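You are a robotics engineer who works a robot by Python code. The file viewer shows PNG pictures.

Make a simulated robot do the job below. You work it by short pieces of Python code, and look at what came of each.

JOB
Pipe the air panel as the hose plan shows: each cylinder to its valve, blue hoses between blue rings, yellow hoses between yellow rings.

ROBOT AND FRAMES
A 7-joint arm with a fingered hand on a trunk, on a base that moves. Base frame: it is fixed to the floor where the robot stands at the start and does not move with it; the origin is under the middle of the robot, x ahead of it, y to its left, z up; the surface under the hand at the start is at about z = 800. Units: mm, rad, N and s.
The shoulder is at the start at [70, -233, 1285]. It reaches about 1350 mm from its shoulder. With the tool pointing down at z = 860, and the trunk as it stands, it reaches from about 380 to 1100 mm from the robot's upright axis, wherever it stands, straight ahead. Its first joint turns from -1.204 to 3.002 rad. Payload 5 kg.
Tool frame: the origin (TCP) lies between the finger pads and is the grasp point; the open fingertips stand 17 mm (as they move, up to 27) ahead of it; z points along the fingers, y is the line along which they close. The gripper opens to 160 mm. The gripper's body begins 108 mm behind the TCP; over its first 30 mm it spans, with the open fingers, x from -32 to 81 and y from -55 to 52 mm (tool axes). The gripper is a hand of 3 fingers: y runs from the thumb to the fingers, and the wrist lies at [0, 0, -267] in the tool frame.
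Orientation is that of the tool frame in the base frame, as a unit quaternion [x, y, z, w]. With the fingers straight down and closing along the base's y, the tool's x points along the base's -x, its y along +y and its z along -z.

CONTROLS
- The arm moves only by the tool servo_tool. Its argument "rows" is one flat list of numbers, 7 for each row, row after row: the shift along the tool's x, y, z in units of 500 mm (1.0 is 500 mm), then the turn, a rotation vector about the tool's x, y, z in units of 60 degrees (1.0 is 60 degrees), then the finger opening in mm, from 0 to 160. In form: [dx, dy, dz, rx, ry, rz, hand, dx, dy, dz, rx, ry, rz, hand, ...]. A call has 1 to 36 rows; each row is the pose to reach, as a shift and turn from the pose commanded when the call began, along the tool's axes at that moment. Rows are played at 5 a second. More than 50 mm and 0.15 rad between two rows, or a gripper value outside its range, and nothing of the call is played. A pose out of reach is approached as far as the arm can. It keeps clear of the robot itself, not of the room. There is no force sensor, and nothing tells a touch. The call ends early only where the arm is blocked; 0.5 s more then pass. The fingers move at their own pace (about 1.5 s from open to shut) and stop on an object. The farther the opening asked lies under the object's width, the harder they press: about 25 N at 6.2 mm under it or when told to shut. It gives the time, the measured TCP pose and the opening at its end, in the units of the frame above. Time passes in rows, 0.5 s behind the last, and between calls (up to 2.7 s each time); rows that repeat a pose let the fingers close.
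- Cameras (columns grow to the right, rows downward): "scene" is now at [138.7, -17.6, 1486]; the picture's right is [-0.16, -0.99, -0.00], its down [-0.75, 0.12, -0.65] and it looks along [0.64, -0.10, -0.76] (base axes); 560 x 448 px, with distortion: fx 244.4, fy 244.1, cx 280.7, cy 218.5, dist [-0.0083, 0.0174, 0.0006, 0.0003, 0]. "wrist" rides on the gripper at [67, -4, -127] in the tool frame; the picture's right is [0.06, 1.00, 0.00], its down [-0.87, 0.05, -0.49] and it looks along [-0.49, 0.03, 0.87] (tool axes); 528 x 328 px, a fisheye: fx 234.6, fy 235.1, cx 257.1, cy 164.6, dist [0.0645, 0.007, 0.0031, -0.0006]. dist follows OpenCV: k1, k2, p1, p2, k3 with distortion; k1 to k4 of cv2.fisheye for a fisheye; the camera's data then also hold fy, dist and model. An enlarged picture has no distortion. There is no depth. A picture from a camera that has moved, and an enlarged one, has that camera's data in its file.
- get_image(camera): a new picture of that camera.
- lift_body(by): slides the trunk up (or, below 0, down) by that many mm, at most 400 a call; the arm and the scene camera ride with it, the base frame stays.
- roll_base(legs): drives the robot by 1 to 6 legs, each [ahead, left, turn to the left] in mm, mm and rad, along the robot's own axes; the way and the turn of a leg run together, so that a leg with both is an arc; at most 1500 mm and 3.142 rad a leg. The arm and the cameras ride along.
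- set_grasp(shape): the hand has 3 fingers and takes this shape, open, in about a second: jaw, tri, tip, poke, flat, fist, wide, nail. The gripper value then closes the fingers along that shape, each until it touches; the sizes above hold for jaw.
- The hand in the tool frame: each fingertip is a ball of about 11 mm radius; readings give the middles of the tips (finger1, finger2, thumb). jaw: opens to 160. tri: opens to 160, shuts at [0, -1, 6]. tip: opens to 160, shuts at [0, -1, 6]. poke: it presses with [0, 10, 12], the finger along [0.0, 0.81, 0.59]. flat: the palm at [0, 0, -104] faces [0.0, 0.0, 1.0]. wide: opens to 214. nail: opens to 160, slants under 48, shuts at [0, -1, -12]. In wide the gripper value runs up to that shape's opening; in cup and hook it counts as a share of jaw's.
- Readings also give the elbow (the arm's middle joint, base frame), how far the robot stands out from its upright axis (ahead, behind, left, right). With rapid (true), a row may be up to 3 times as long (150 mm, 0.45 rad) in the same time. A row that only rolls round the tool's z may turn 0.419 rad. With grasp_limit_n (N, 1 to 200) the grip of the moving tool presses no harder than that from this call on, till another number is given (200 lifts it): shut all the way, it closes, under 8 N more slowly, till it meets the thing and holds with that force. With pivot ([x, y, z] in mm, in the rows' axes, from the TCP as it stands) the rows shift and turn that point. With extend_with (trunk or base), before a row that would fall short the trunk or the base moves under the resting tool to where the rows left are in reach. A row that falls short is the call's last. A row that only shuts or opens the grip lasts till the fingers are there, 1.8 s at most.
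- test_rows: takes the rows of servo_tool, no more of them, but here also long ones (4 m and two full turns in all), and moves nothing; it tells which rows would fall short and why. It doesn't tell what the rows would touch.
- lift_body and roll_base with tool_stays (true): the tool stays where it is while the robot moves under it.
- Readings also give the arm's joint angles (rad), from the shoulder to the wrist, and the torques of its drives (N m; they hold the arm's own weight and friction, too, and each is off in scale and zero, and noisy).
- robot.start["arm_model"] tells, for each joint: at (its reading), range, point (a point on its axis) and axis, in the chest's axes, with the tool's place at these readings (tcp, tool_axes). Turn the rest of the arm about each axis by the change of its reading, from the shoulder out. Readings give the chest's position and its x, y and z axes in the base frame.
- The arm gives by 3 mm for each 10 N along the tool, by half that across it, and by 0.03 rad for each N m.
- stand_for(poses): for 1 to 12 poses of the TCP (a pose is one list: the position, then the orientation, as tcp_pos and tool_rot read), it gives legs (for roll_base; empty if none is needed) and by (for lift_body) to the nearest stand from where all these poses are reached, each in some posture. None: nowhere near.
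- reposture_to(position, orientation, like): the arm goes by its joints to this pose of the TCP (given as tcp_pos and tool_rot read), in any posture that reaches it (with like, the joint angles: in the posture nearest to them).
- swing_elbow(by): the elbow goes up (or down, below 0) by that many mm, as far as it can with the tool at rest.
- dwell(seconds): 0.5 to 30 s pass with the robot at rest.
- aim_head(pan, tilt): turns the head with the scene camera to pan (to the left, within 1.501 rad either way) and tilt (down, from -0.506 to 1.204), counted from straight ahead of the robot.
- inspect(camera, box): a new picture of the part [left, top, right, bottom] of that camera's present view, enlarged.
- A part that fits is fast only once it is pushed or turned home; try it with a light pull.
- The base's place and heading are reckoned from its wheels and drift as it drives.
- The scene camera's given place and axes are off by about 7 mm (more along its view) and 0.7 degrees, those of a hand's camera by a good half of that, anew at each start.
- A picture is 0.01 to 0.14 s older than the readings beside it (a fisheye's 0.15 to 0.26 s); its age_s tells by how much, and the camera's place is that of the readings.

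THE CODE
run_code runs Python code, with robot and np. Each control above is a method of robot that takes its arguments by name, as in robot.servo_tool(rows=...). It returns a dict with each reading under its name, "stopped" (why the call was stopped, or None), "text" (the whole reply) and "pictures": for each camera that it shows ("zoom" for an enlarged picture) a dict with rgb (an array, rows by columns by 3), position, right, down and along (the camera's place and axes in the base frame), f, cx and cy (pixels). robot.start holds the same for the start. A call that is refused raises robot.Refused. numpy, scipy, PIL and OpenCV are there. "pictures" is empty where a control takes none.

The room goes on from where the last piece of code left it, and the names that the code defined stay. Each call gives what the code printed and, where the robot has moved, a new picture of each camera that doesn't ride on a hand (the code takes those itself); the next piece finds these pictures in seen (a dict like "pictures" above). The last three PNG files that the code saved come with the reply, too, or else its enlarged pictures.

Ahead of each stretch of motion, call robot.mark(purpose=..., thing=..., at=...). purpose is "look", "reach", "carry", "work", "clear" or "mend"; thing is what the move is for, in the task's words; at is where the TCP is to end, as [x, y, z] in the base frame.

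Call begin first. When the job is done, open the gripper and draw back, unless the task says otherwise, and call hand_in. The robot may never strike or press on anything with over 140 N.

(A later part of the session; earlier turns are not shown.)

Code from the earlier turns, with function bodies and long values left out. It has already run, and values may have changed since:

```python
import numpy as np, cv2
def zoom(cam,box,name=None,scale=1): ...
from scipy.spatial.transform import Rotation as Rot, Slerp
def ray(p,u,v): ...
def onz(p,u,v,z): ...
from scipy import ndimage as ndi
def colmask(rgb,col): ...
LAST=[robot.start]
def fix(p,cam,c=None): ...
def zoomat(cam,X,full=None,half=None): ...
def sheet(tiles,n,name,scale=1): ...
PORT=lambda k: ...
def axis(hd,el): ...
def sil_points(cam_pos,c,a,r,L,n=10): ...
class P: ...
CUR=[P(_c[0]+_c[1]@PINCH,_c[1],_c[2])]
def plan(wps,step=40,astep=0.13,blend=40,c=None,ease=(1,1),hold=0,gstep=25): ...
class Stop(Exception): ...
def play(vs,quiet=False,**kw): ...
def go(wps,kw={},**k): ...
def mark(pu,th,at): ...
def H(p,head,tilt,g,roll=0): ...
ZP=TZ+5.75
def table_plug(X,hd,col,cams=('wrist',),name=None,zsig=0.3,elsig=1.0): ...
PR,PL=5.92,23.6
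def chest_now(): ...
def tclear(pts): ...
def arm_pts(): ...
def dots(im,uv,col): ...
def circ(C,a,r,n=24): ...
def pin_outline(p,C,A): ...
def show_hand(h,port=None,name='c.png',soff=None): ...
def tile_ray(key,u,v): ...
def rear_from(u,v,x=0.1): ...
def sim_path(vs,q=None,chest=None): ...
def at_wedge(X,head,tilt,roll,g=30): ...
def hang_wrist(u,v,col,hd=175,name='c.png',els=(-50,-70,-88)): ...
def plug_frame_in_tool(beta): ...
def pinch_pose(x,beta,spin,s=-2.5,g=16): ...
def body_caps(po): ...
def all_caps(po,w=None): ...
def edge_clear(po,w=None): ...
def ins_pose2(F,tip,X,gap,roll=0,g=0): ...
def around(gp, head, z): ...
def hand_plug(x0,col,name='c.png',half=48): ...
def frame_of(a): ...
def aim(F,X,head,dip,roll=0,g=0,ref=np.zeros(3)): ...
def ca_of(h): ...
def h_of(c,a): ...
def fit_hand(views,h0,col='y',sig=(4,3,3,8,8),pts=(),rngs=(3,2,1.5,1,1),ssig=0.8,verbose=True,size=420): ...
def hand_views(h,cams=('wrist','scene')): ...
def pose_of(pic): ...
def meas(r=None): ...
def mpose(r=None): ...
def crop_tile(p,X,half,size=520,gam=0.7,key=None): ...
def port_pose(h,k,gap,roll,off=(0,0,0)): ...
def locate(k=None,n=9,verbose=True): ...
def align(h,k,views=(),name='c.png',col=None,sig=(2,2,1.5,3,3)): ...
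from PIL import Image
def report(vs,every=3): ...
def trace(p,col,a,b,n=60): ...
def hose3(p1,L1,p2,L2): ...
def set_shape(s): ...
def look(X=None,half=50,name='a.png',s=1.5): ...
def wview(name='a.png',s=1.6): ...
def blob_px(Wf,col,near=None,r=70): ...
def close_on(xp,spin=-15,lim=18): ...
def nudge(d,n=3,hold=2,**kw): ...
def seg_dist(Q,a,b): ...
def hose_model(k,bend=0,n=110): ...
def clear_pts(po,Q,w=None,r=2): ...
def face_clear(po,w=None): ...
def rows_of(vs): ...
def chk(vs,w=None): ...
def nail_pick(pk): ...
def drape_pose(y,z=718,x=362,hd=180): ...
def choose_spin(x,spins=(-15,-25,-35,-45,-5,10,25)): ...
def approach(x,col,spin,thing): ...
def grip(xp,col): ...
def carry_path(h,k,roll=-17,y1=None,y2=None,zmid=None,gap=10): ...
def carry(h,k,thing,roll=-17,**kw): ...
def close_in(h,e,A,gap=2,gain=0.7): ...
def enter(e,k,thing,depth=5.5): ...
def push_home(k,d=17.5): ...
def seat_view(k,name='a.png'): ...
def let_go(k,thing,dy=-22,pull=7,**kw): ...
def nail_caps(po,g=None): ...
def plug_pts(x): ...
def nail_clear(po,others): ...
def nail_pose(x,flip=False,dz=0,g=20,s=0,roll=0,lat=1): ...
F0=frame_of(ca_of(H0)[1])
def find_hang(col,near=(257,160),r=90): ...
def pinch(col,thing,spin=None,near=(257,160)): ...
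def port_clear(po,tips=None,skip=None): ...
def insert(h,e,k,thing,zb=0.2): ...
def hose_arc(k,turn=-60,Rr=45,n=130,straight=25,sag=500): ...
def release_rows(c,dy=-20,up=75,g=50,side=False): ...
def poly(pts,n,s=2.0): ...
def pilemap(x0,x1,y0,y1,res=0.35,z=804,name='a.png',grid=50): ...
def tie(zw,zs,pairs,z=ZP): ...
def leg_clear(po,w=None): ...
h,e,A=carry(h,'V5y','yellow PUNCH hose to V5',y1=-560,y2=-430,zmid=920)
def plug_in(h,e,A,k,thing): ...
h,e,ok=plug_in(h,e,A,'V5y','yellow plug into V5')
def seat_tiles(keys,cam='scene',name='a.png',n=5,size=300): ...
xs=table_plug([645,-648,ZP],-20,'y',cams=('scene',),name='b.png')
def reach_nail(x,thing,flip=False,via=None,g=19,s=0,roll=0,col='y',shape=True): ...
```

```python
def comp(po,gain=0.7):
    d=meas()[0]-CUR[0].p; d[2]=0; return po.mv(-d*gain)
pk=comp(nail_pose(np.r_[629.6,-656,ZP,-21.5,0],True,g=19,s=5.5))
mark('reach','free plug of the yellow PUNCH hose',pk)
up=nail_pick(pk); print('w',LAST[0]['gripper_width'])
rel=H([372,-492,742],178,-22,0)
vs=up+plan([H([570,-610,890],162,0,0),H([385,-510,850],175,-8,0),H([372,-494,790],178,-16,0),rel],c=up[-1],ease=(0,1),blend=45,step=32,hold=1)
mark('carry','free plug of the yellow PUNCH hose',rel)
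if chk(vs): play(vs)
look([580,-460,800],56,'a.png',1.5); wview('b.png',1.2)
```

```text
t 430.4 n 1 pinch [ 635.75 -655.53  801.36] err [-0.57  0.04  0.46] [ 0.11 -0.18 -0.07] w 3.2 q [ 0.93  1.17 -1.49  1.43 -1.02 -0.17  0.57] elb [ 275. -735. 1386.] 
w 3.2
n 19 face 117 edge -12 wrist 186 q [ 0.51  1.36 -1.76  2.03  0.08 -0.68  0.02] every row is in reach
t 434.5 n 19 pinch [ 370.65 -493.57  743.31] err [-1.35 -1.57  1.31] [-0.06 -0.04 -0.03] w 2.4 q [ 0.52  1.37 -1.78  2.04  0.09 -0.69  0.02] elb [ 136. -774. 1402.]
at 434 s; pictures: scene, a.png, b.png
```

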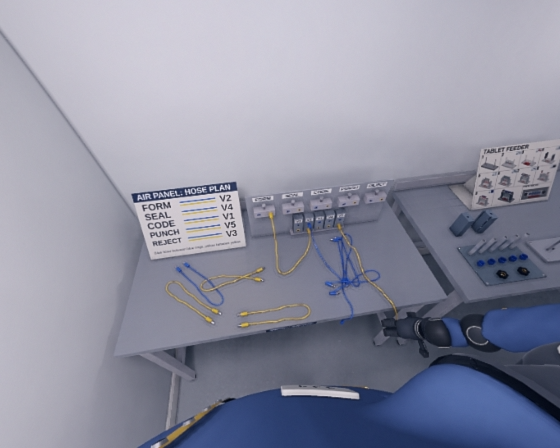

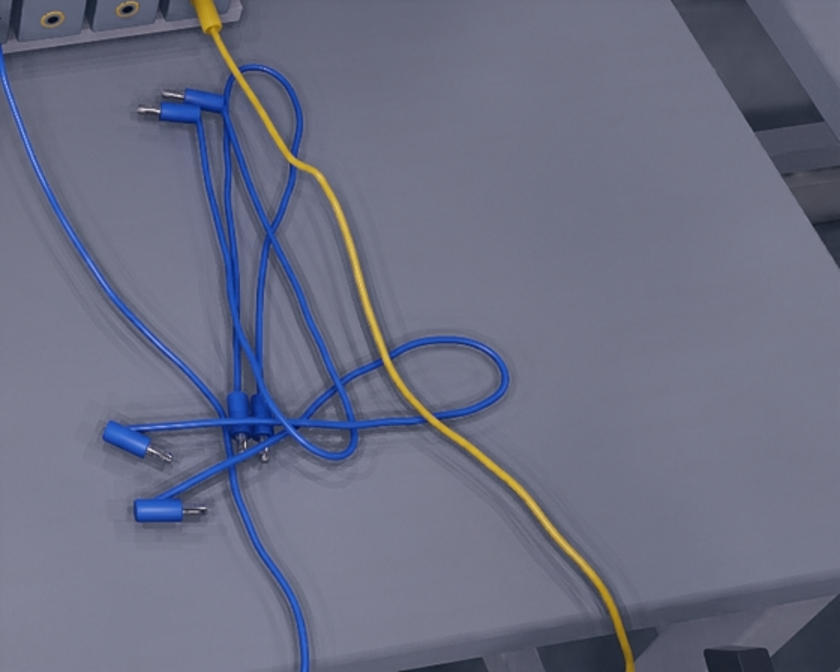

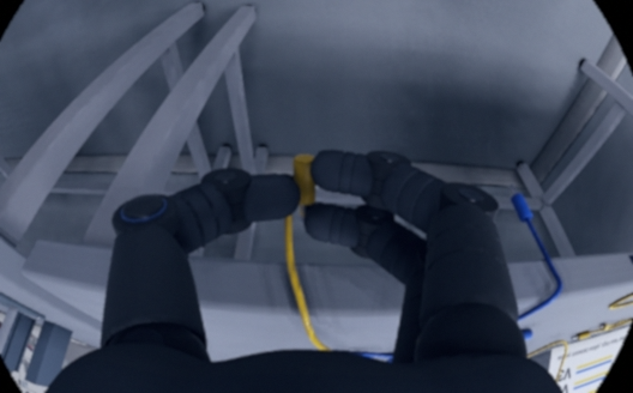

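```python
rel=H([372,-432,728],180,-28,0)
mark('carry','free plug of the yellow PUNCH hose',rel)
go([H([372,-470,800],180,-20,0),H([372,-432,790],180,-22,0),rel],step=26,blend=30,hold=1)
mark('clear','free plug of the yellow PUNCH hose',rel); set_shape('jaw')
Image.fromarray(np.zeros((8,8,3),np.uint8)).save('a.png')
```

```text
t 436.4 n 9 pinch [ 370.12 -433.29  728.47] err [-1.88 -1.29  0.47] [ 0.1  -0.04 -0.12] w 2.1 q [ 0.45  1.27 -1.82  2.04  0.39 -0.76 -0.19] elb [ 149. -758. 1347.]
at 437 s; pictures: scene, a.png
```

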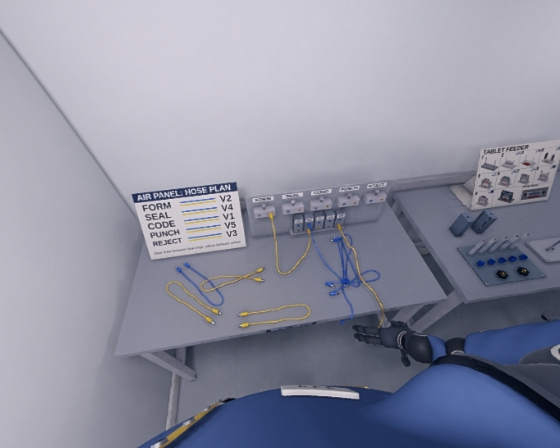

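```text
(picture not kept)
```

```python
wview('a.png',1.4); x=find_hang('y'); spin=choose_spin(x); print(spin)
```

```text
plug [ 376.01 -446.76  694.01   24.19  -86.97] [ 0.05  0.02 -1.  ] [53] 0.73 sd [0.41 0.04 0.37 5.99 0.51]
tri [ 382.45 -451.79  691.24] [2.9 2.9] plug [ 378.81 -449.09  691.88   77.36  -89.27] [53, 15] 0.93 sd [ 0.08  0.02  0.09 18.86  0.17]
edge [20.3 23.8 28.1 30.3 17.5  8.2  0.1]
-15
at 440 s; pictures: a.png, b.png
```

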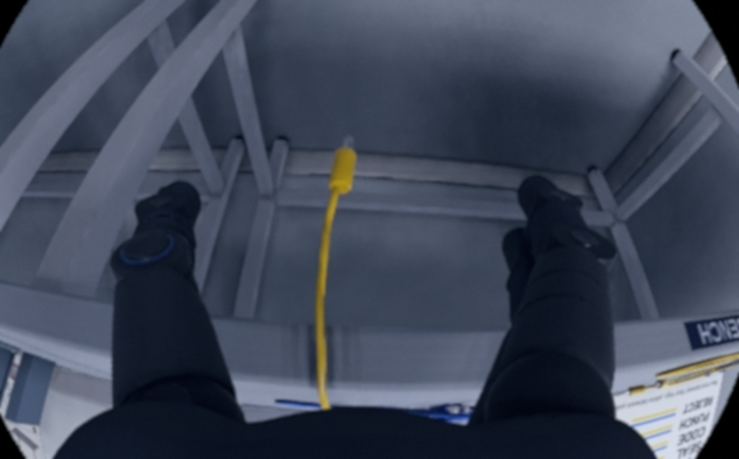

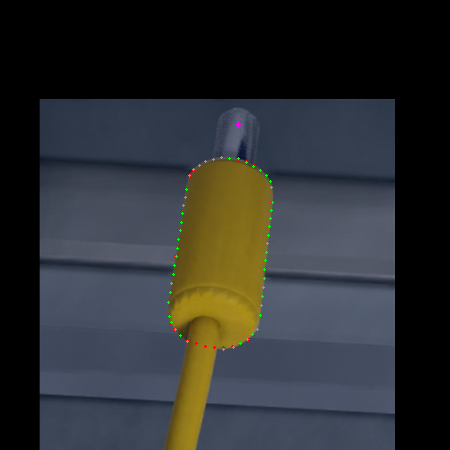

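```python
def good(h): return h is not None and abs(h[0]-3.5)<2.5 and abs(h[2]+1)<3 and 26<h[3]<42 and 5<h[4]<18
h=pinch('y','hanging plug of the yellow PUNCH hose')
if good(h):
    Image.open('a.png').save('c.png')
    h,t=fit_hand(hand_views(h,('wrist',)),h,'y')
    h,e,A=carry(h,'PUNCHy','yellow PUNCH hose to the PUNCH cylinder',y1=-510,y2=-500); look([640,-470,860],56,'b.png',1.4)
```

```text
plug [ 376.65 -448.9   693.81    8.55  -87.  ] [ 0.05  0.01 -1.  ] [53] 0.7 sd [0.42 0.04 0.38 3.82 0.56]
tri [ 382.58 -451.8   691.12] [2.8 2.8] plug [ 378.83 -449.1   691.86   80.94  -89.28] [53, 15] 0.88 sd [ 0.08  0.02  0.09 18.83  0.17]
edge [20.5 23.9 28.1 29.7 17.3  8.  -0.1]
n 11 face 395 edge 17 wrist 173 q [ 0.38  1.27 -1.82  1.9   0.54 -0.43  0.06] every row is in reach
t 442.7 n 11 pinch [ 380.19 -451.02  705.27] err [-0.12  0.53 -1.09] [-0.07  0.17  0.15] w 24.8 q [ 0.36  1.27 -1.81  1.91  0.55 -0.43  0.04] elb [ 132. -759. 1345.] 
beta 32.8 skew 0.7 centre from pinch (ahead,left,up) [ 5.01  0.55 -1.86] n [53] rms 1.03 sd [0.41 0.03 0.25 2.17 0.83]
t 444.7 n 4 pinch [ 380.42 -452.    706.12] err [-1.62 -0.46 -0.35] [-0.15  0.14  0.15] w 7.4 q [ 0.36  1.27 -1.8   1.91  0.55 -0.43  0.04] elb [ 133. -758. 1346.] 
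h [ 2.55 -2.38 -1.14 40.77 10.91 -0.   -0.  ] sd [0.7  0.33 1.63 4.19 0.99] n [30] rms 0.57 tip [ 21.36 -11.41  27.62]
h [ 2.45 -2.44 -1.01 41.14 11.03 -0.    0.  ] sd [0.65 0.32 1.47 3.79 1.01] n [30] rms 0.48 tip [ 21.5  -11.49  27.33]
after: every row is in reach
n 32 face 24 edge 17 wrist 185 q [ 0.44  1.06 -1.05  2.01  0.21 -1.22  3.12] every row is in reach
t 456.5 n 32 pinch [ 759.7  -437.01  983.28] err [ 0.48 -2.31 -0.99] [-0.04 -0.1   0.21] w 5.2 q [-0.07  0.39 -0.15  2.02  0.48 -1.09  1.96] elb [  74. -443. 1016.] 
wrist clearance 220
h [ 2.67 -2.22 -2.09 39.31  7.96 -0.   -0.  ] sd [0.57 0.27 1.19 2.65 1.17] n [28] rms 0.45 tip [20.98 -9.87 28.91]
rings ['PUNCHy', 'PUNCHb', 'REJECTb', 'CODEy', 'REJECTy', 'CODEb'] hand shift [-0.87 -0.47  0.29] turn [ 0.07  0.02 -0.04] rms 0.35
tip - hole [-9.86 -4.42 -2.51] axis [ 1.   -0.06 -0.01]
at 457 s; pictures: scene, c.png, a.png, b.png
```

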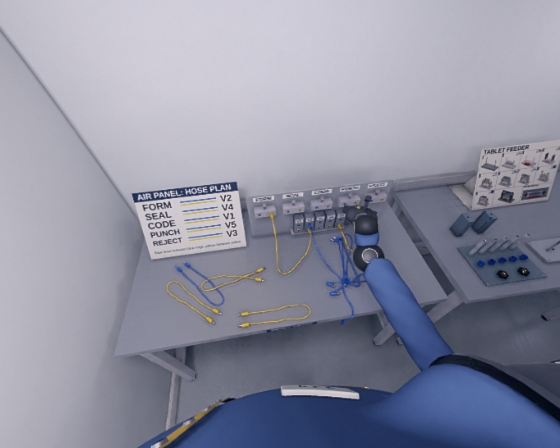

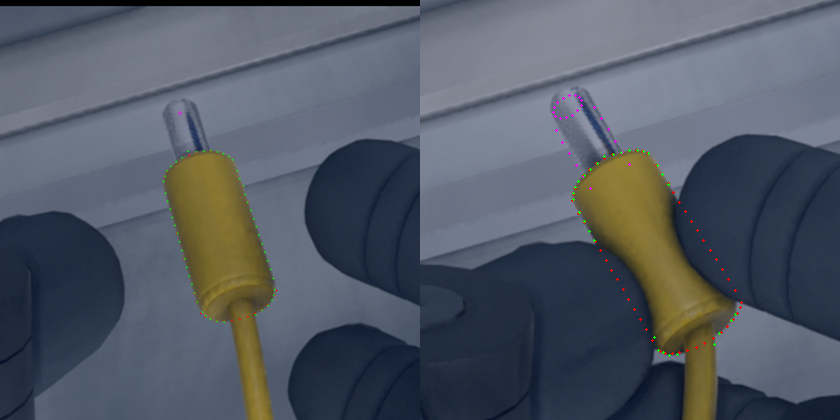

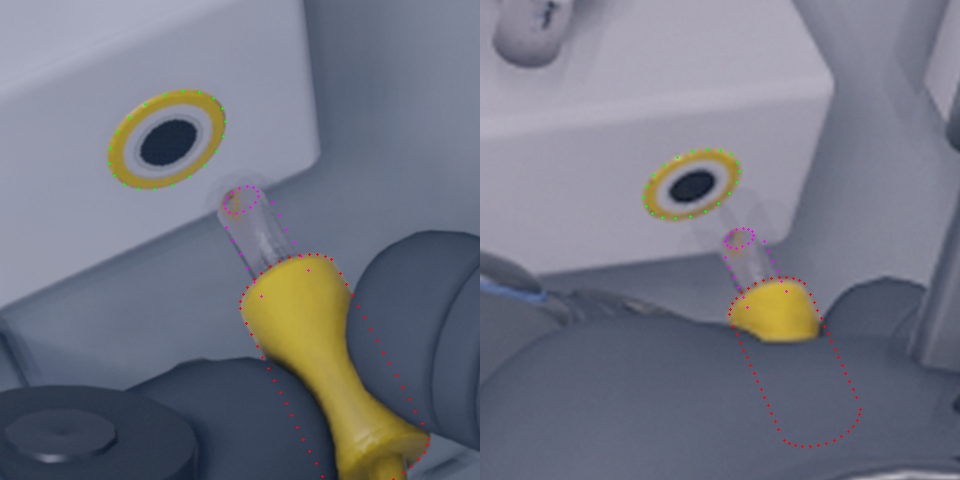

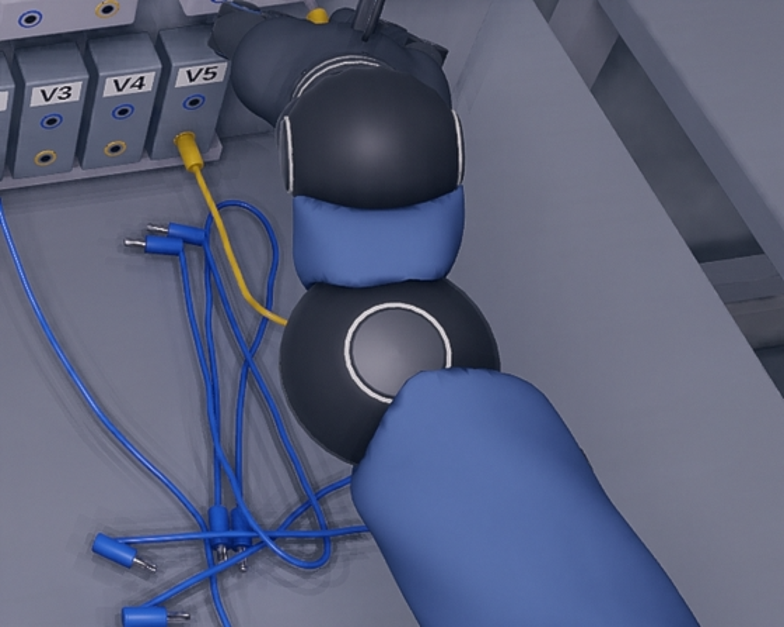

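```python
h,e,ok=plug_in(h,e,A,'PUNCHy','yellow plug into the PUNCH cylinder')
def small(names=('c.png','b.png','a.png'),out='a.png'):
    ims=[np.array(Image.open(n).convert('RGB').resize((640,320))) for n in names]; 
    for n in('b.png','c.png'):
        import os
        if os.path.exists(n): os.remove(n)
    sheet(ims,1,out)
small()
```

```text
h [ 2.98 -2.41 -2.75 38.97  9.54 -0.    0.  ] sd [0.46 0.25 1.   2.25 1.13] n [30] rms 0.77 tip [ 20.27 -10.07  29.58]
rings ['PUNCHy', 'PUNCHb', 'REJECTb', 'CODEy', 'REJECTy', 'CODEb', 'V4y'] hand shift [-0.88 -0.18 -1.01] turn [ 0.06 -0.01 -0.07] rms 0.36
tip - hole [-2.87  0.15 -0.86] axis [ 1.    0.   -0.02]
entered: moved [ 6.22 -0.43  0.71] of 8.4
h [ 2.47 -2.35 -3.12 37.85  9.66 -0.   -0.  ] sd [0.51 0.24 1.04 2.27 1.  ] n [28] rms 0.54 tip [19.28 -9.63 29.71]
rings ['PUNCHb', 'REJECTb', 'CODEy', 'REJECTy', 'CODEb', 'V4y'] hand shift [ 0.22 -0.37 -0.02] turn [ 0.04 -0.02 -0.02] rms 0.50
tip - hole [ 3.87 -0.57 -0.07] axis [ 1.   -0.   -0.04]
pushed: moved [13.67  2.49  0.87] lag 4.0 w 2.2
at 461 s; pictures: scene, a.png
```

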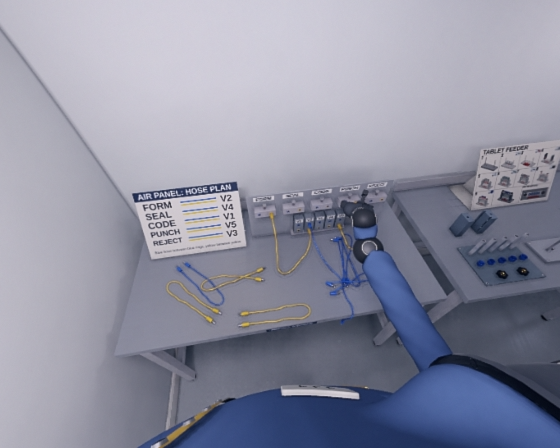

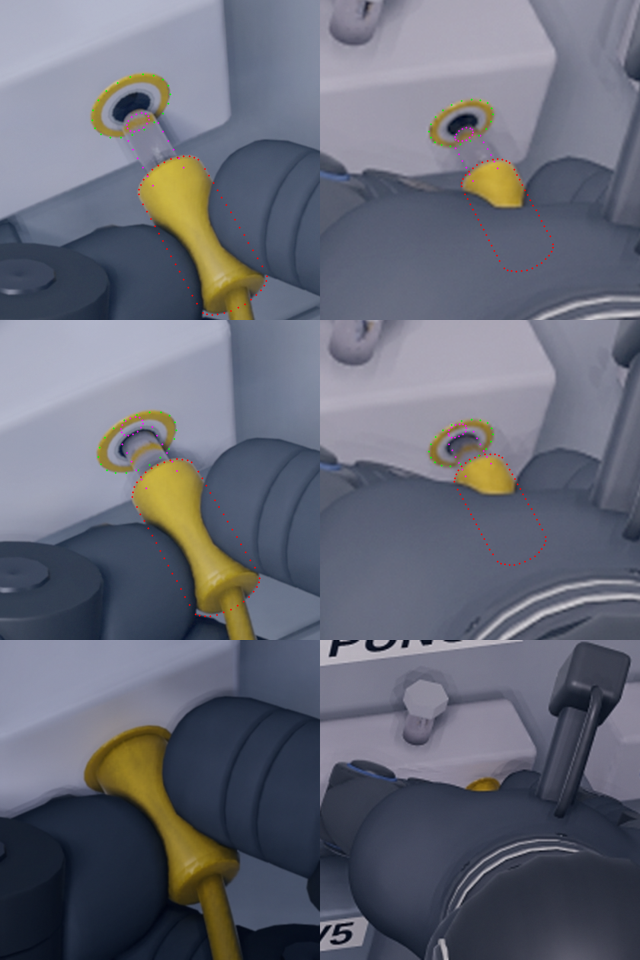

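```python
let_go('PUNCHy','yellow plug in the PUNCH cylinder',dy=-22)
wview('b.png',1.4); look([620,-380,805],40,'a.png',2)
```

```text
pull: came back [-0.67 -0.81 -0.6 ]
t 464.2 n 7 pinch [ 740.24 -456.33 1062.07] err [ 0.48 -2.44 -0.03] [ 0.07 -0.13 -0.11] w 48.9 q [-0.08  0.39  0.    2.15  0.24 -1.21  2.05] elb [  66. -443. 1013.]
at 464 s; pictures: scene, b.png, a.png
```

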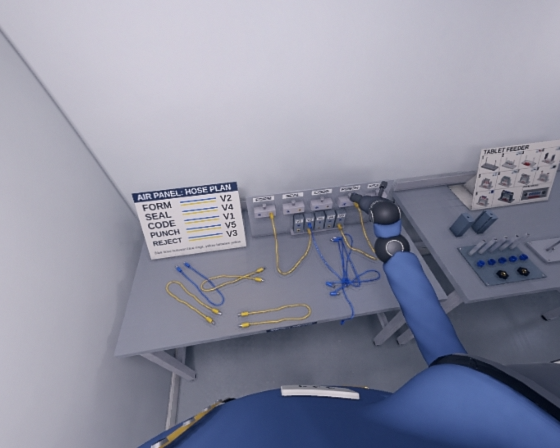

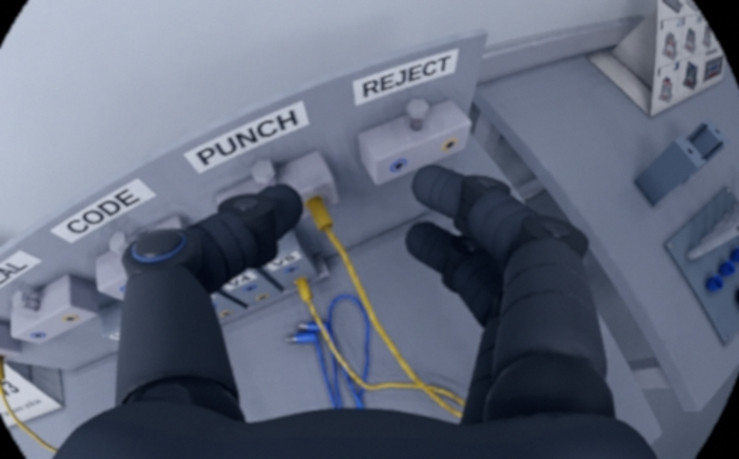

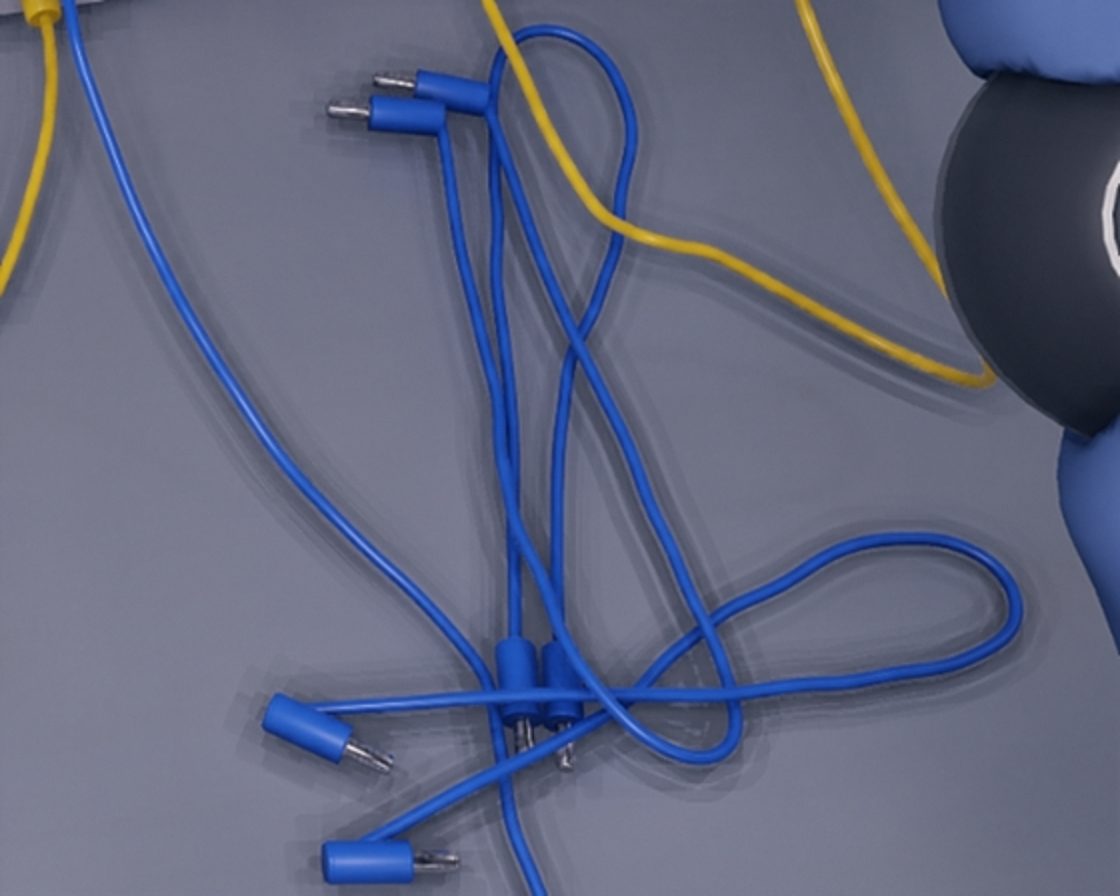

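```python
zs0=fix(zoomat('scene',[610,-365,806],half=22),'scene'); Image.fromarray(zs0['rgb']).resize((1120,890),Image.BICUBIC).save('b.png')
hov=H([615,-362,885],172,0,22)
vs=plan([aim(F0,[650,-430,1050],50,10,-17,g=40),aim(F0,[590,-380,980],105,28,-15,g=26),hov.mv([0,0,30]),hov],astep=0.14,hold=1)
if chk(vs):
    mark('reach','top blue hose of the tangle',[620,-363,822]); play(vs)
zw=fix(zoomat('wrist',[605,-365,808],half=70),'wrist'); Image.fromarray(zw['rgb']).resize((1056,1056),Image.BICUBIC).save('a.png')
```

```text
n 30 face 41 edge 65 wrist 269 q [ 0.84  0.97 -1.21  1.84 -1.41 -0.45  0.9 ] every row is in reach
t 470.8 n 30 pinch [ 613.71 -363.11  884.19] err [-1.29 -1.11 -0.81] [ 0.14 -0.   -0.1 ] w 23.3 q [ 1.07  1.   -1.54  1.88 -1.26 -0.38  0.96] elb [ 364. -688. 1376.]
at 471 s; pictures: scene, b.png, a.png
```

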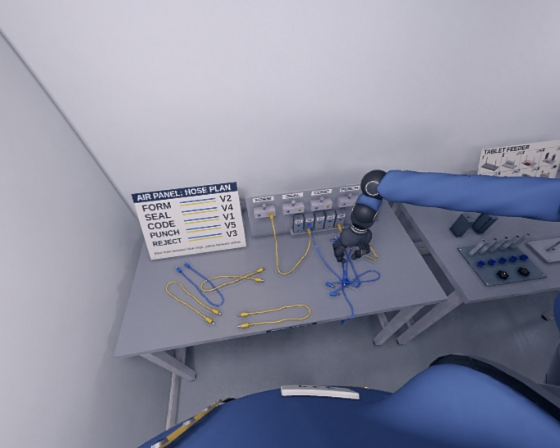

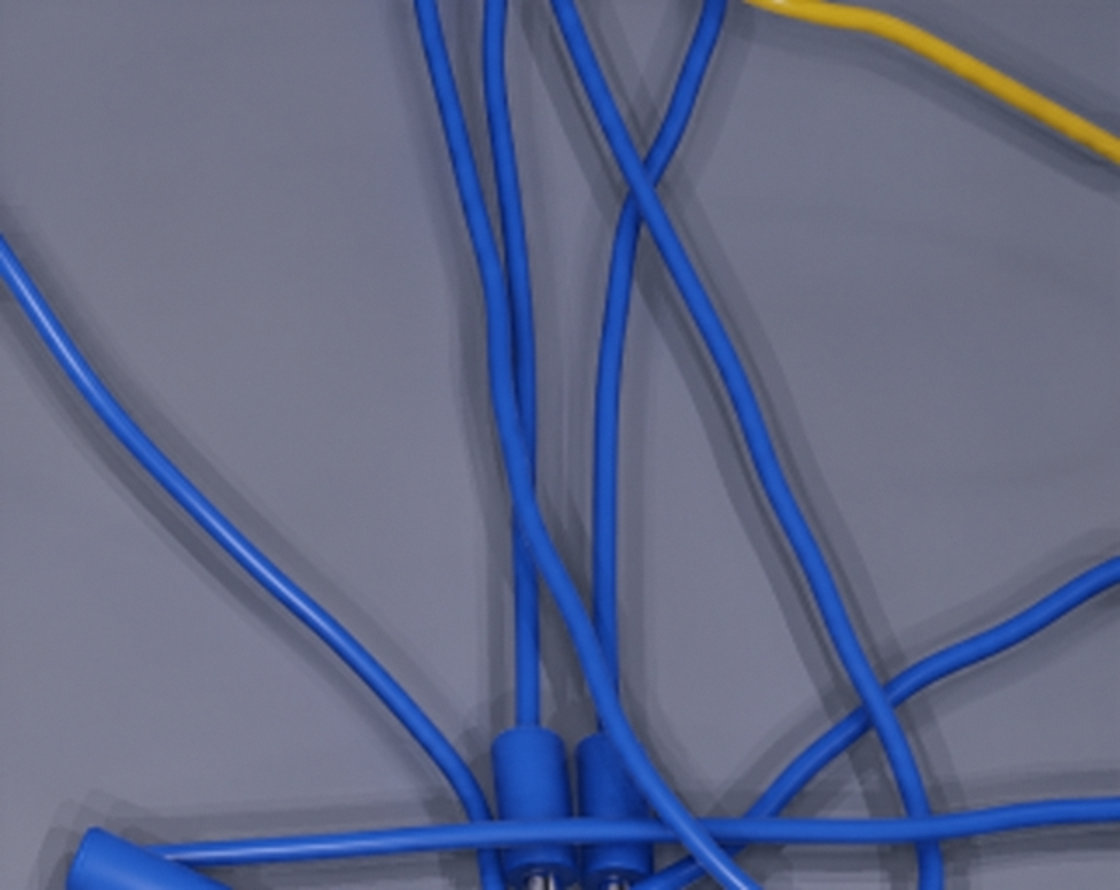

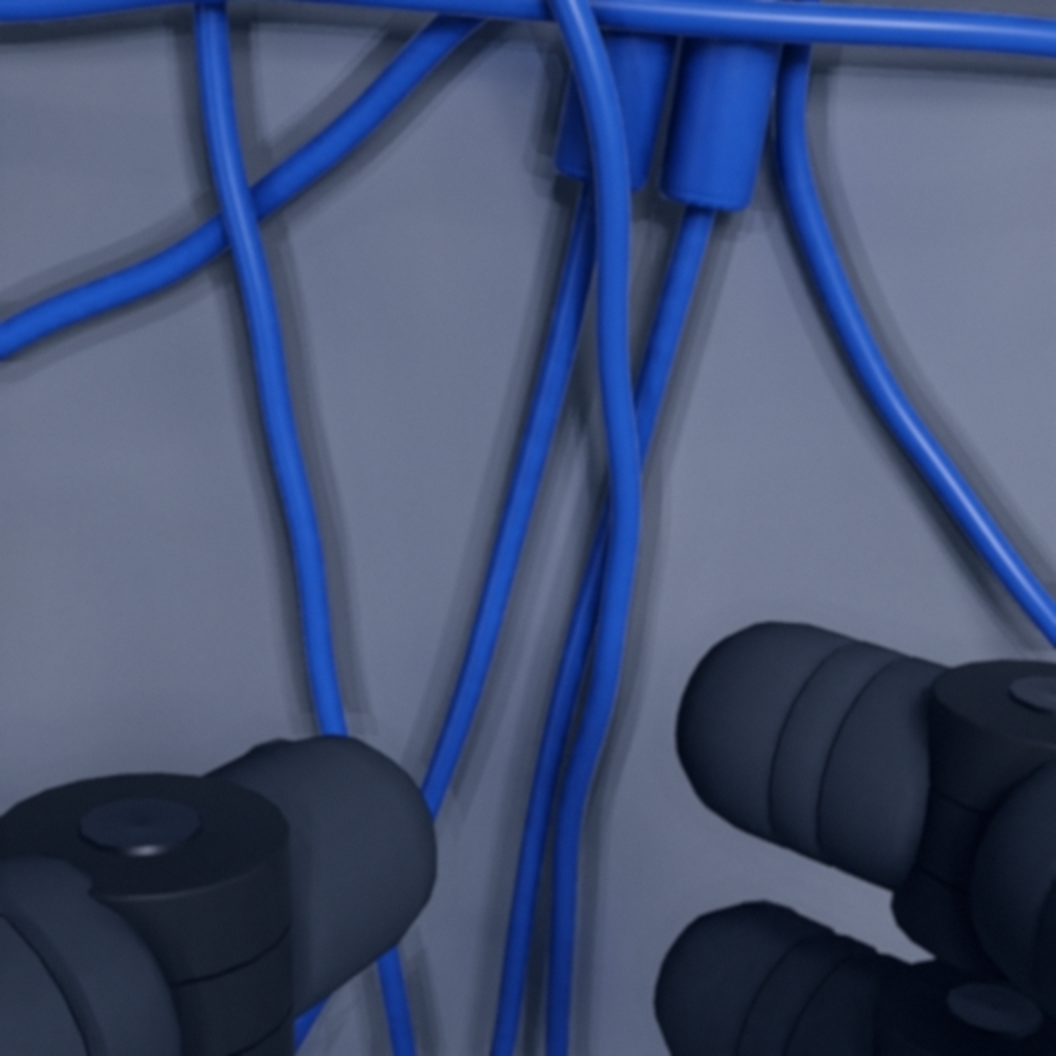

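```python
def hose_at(p,u,v,col,dirv=(0,1),dia=4.0,s=2.0,n=9):
    """3D point of a hose from its apparent width; u,v in the saved picture"""
    m=colmask(p['rgb'],col); d=np.array(dirv,float); d/=np.linalg.norm(d); nn=np.array([d[1],-d[0]]); c=np.array([u,v])/s; t=np.arange(-13,13.01,0.1); out=[]
    for k in np.linspace(-8,8,n):
        q=c+d*k+t[:,None]*nn; pr=ndi.map_coordinates(m,[q[:,1],q[:,0]],order=1); i0=len(t)//2
        bg=np.percentile(m,30); top=np.percentile(pr[i0-50:i0+50],60); th=(bg+top)/2
        a=i0
        while a>0 and pr[a]>th: a-=1
        b=i0
        while b<len(t)-1 and pr[b]>th: b+=1
        out.append((t[a],t[b],k))
    out=np.array(out); sl=np.polyfit(out[:,2],(out[:,0]+out[:,1])/2,1); w=np.median(out[:,1]-out[:,0])/np.hypot(1,sl[0]); cc=c+nn*sl[1]
    d1=ray(p,*(cc-nn*w/2))[1]; o,d2=ray(p,*(cc+nn*w/2)); angw=np.arccos(np.clip(d1@d2,-1,1)); dm=(d1+d2)/np.linalg.norm(d1+d2)
    return o+dm*dia/angw,w
for nm,pts in[('B3b',[(520,510),(485,640),(545,400)]),('B3a',[(675,300),(520,900)]),('B2b',[(613,250),(614,330),(622,410),(618,600),(598,720),(562,900)]),('B2a',[(262,320),(290,460),(315,600)])]:
    print(nm,[(hose_at(zw,u,v,'b')[0].round(1).tolist()) for u,v in pts])
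```

```text
B3b [[598.1, -367.1, 799.4], [616.8, -373.9, 797.6], [582.3, -361.6, 808.1]]
B3a [[572.7, -344.4, 800.4], [659.4, -371.7, 798.1]]
B2b [[560.6, -353.5, 854.3], [574.6, -352.7, 807.9], [570.7, -353.4, 879.3], [595.7, -355.5, 851.7], [625.8, -358.6, 809.5], [659.7, -365.6, 798.4]]
B2a [[569.5, -395.7, 811.0], [586.9, -395.8, 809.1], [607.7, -396.6, 802.0]]
at 471 s; pictures: none, as the robot has not moved
```

```python
Q=[onz(zw,u/2,v/2,z) for u,v,z in[(614,330,812),(622,410,811),(627,490,810),(618,600,808)]]; print(np.round(Q,1))
pk=comp(H([588,Q[1][1]-0.3,823.2],178,0,13))
mark('reach','top blue hose of the tangle',pk)
play(plan([pk.mv([0,0,24],g=14),pk],step=18,blend=10,gstep=6)); play([pk.mv([0,0,0],g=0)],grasp_limit_n=8); print(LAST[0]['fingertips'])
mark('carry','blue hose out of the tangle',[385,-540,815])
go([pk.mv([0,0,30],g=0),H([570,-372,930],165,0,0)],step=24,blend=15)
look([600,-380,830],44,'a.png',1.8); wview('b.png',1.4)
```

```text
[[ 574.  -352.5  812. ]
 [ 583.8 -352.   811. ]
 [ 594.1 -352.   810. ]
 [ 609.3 -354.   808. ]]
t 472.4 n 6 pinch [ 588.5  -354.43  822.2 ] err [-0.4  -2.87 -1.  ] [ 0.15  0.   -0.12] w 13.1 q [ 1.    0.98 -1.59  1.85 -1.16 -0.43  0.82] elb [ 362. -678. 1348.] 
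t 473.5 n 1 pinch [ 589.37 -353.79  823.  ] err [ 0.47 -2.23 -0.2 ] [ 0.26 -0.07 -0.12] w 0.2 q [ 1.    0.98 -1.59  1.85 -1.16 -0.43  0.82] elb [ 362. -677. 1349.] 
[[15.0, 8.2, 7.6], [-15.1, 7.3, 6.6], [1.0, -10.1, 7.7]]
t 475.5 n 7 pinch [ 570.38 -372.87  929.27] err [ 0.38 -0.87 -0.73] [ 0.13 -0.26  0.03] w 0.2 q [ 1.08  1.08 -1.52  2.03 -1.32 -0.38  1.15] elb [ 334. -713. 1401.]
at 476 s; pictures: scene, a.png, b.png
```

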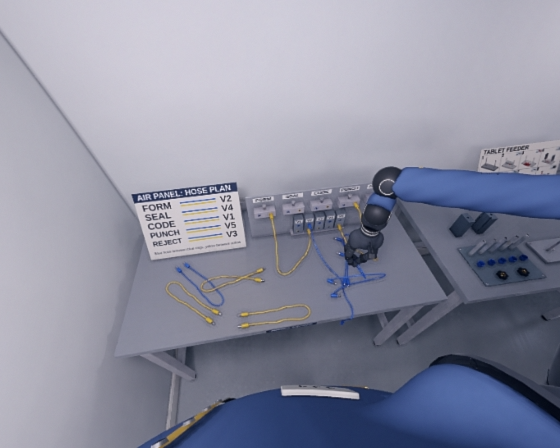

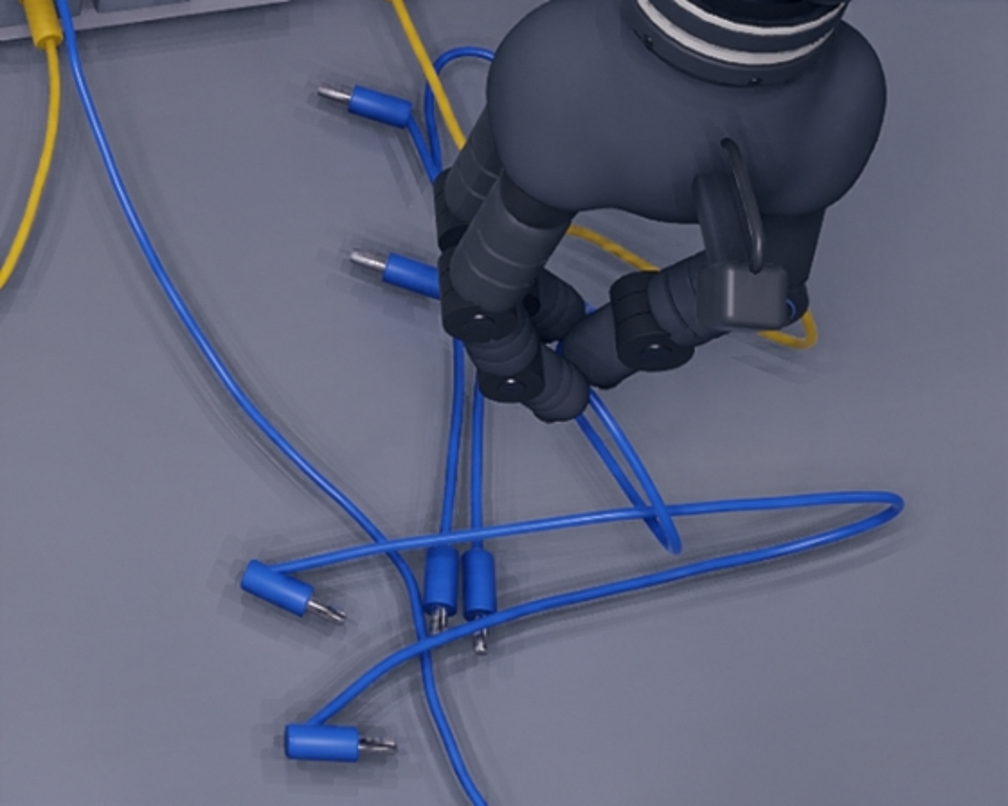

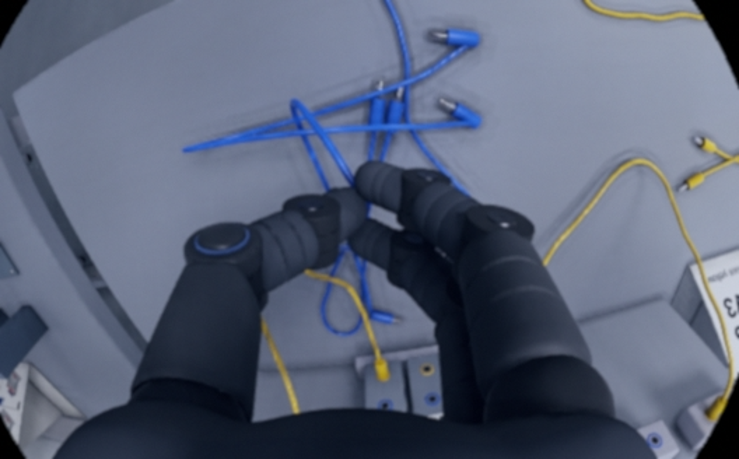

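```python
vs=plan([H([485,-395,1010],150,0,0),H([515,-400,1225],110,0,0)],step=30,blend=60,astep=0.12)
if chk(vs): play(vs)
def wide(name='a.png',box=(270,130,540,350),s=3.6):
    z=zoom('scene',list(box)); Image.fromarray(z['rgb']).resize((int((box[2]-box[0])*s),int((box[3]-box[1])*s)),Image.BICUBIC).save(name)
wide(box=(290,200,450,330),s=6); wview('b.png',1.4)
```

```text
n 13 face 195 edge 118 wrist 352 q [ 2.12  1.21 -2.11  2.35 -1.43  0.12  2.33] every row is in reach
t 480.9 n 13 pinch [ 513.8  -400.22 1224.3 ] err [-1.2  -0.22 -0.7 ] [-0.04 -0.12 -0.09] w 0.2 q [ 2.07  1.22 -2.03  2.37 -1.47  0.12  2.35] elb [ 277. -748. 1630.]
at 482 s; pictures: scene, a.png, b.png
```

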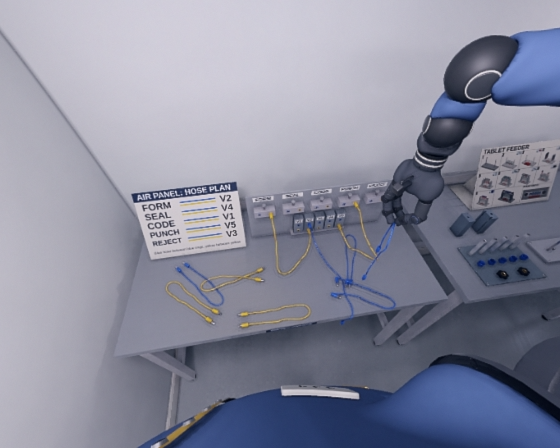

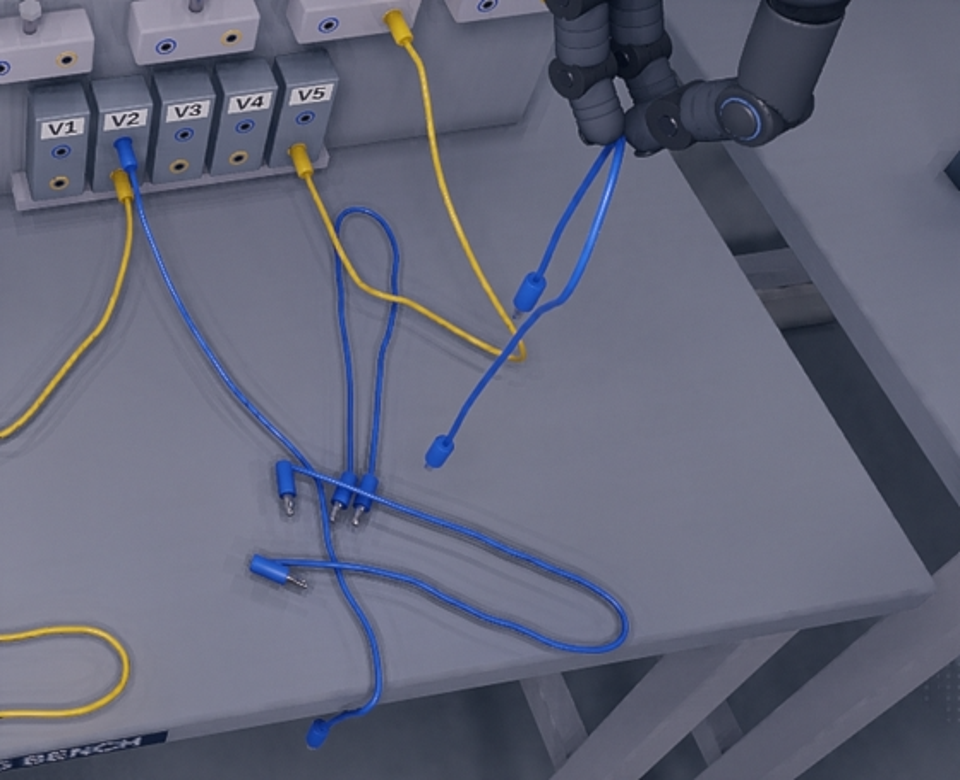

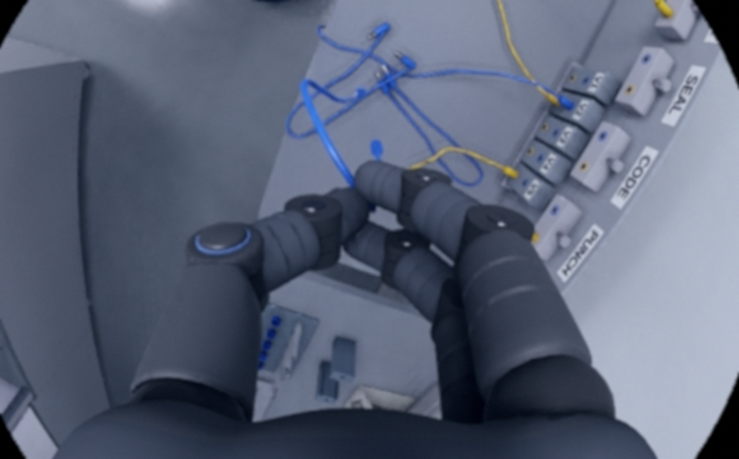

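```python
def spun(po,deg): return P(po.p,po.R@Rot.from_euler('z',-deg,degrees=True).as_matrix(),po.g)
rel=spun(H([356,-572,775],180,-28,0),-115)
W=[H([735,-615,1205],70,0,0),H([715,-615,1140],66,0,0),H([570,-598,1075],65,0,0),H([400,-578,1005],65,0,0),spun(H([362,-572,890],180,-14,0),-115),rel]
vs=plan(W,step=30,blend=50,astep=0.12,hold=1)
mark('carry','blue PUNCH hose',rel)
if chk(vs): play(vs)
look([540,-580,790],52,'a.png',1.5); wview('b.png',1.4)
```

```text
n 34 face 9 edge 20 wrist 228 q [-0.35 -0.01  1.    1.95 -1.35 -0.89  0.92] every row is in reach
t 489.9 n 34 pinch [ 355.04 -571.63  772.97] err [-0.96  0.37 -2.03] [ 0.12 -0.08 -0.02] w 0.2 q [ 1.16  1.45 -2.57  2.02  0.38 -0.52  1.92] elb [ 136. -790. 1469.]
at 490 s; pictures: scene, a.png, b.png
```

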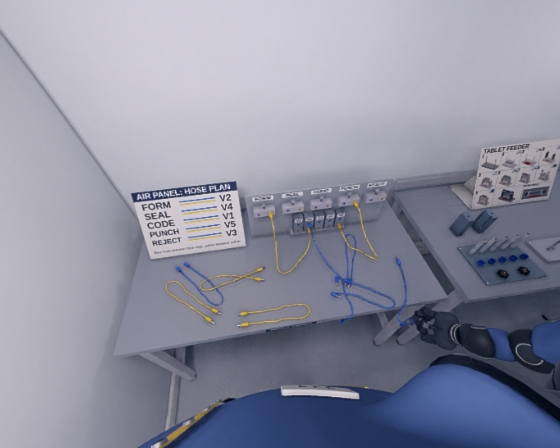

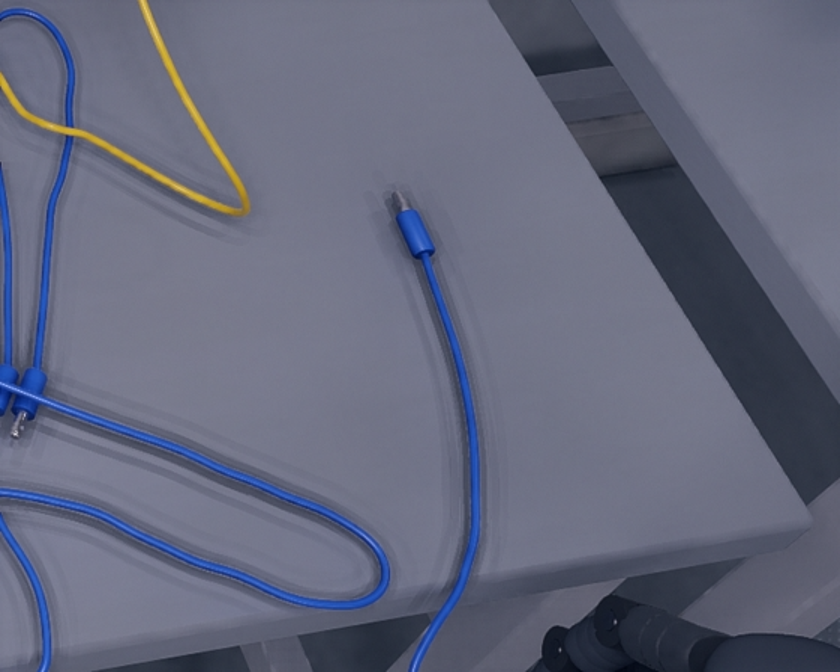

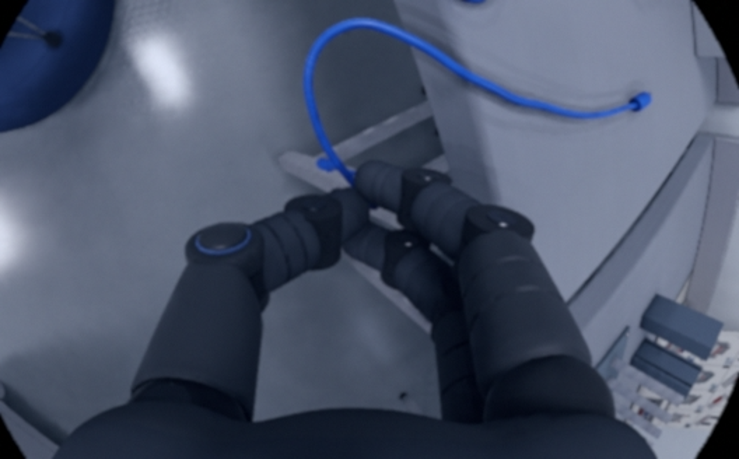

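```python
rel=H([622,-642,836],178,0,0)
W=[spun(H([365,-580,900],180,-12,0),-95),H([500,-615,1040],130,0,0),H([700,-632,1035],172,0,0),H([705,-634,985],178,0,0),H([655,-640,905],178,0,0),rel]
vs=plan(W,step=30,blend=40,astep=0.13,hold=1)
mark('mend','blue PUNCH hose',rel)
if chk(vs): play(vs)
look([580,-600,800],52,'a.png',1.5); wview('b.png',1.4)
```

```text
n 28 face 53 edge 16 wrist 235 q [ 1.67  1.05 -2.56  1.56 -0.67  0.05  0.54] every row is in reach
t 496.6 n 28 pinch [ 620.12 -644.13  835.51] err [-1.88 -2.13 -0.49] [ 0.34  0.08 -0.23] w 0.2 q [ 1.16  1.21 -1.76  1.54 -0.98 -0.12  0.34] elb [ 278. -745. 1438.]
at 497 s; pictures: scene, a.png, b.png
```

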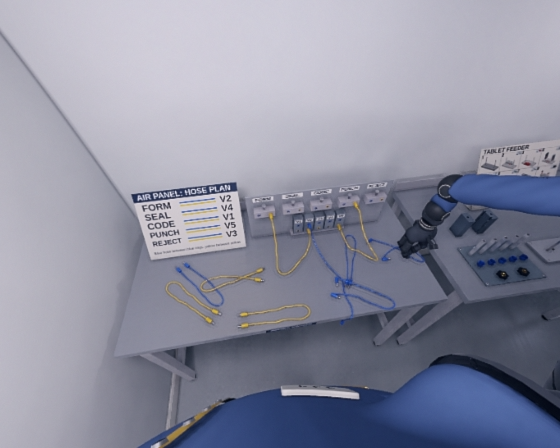

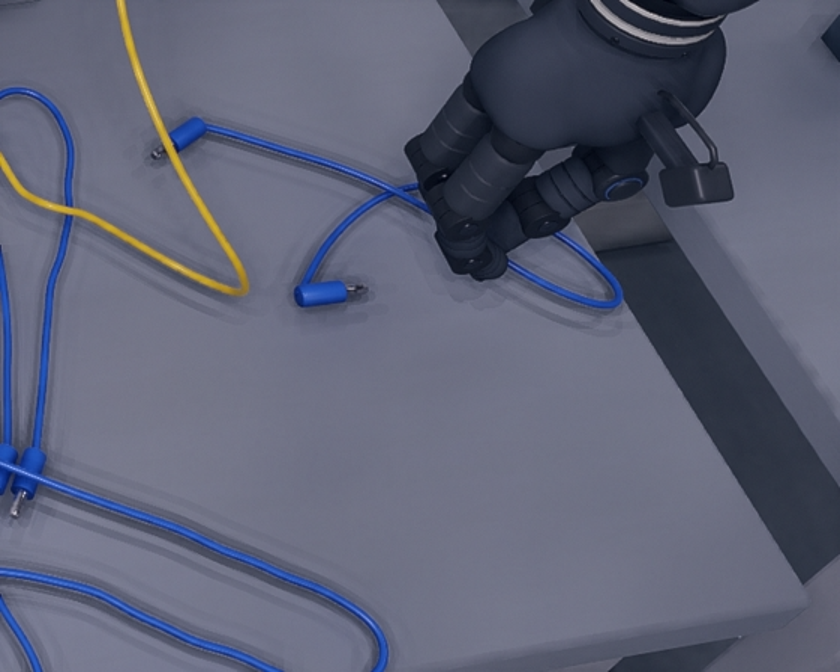

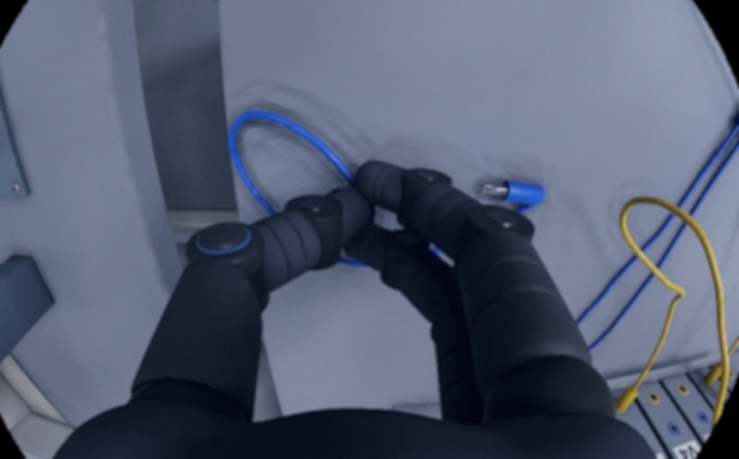

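```python
c=CUR[0]; up=H([600,-640,915],165,0,44)
mark('clear','blue PUNCH hose',up)
play([c.mv([0,0,0],g=30)]+plan([c.mv([0,0,25],g=44),up],c=c.mv([0,0,0],g=40),blend=15),grasp_limit_n=18)
look([630,-590,800],40,'a.png',1.8); wview('b.png',1.4)
```

```text
t 499.6 n 6 pinch [ 600.74 -640.88  915.5 ] err [ 0.74 -0.88  0.5 ] [ 0.09 -0.19  0.08] w 45.1 q [ 1.24  1.31 -1.72  1.69 -1.1  -0.15  0.61] elb [ 239. -764. 1473.]
at 500 s; pictures: scene, a.png, b.png
```

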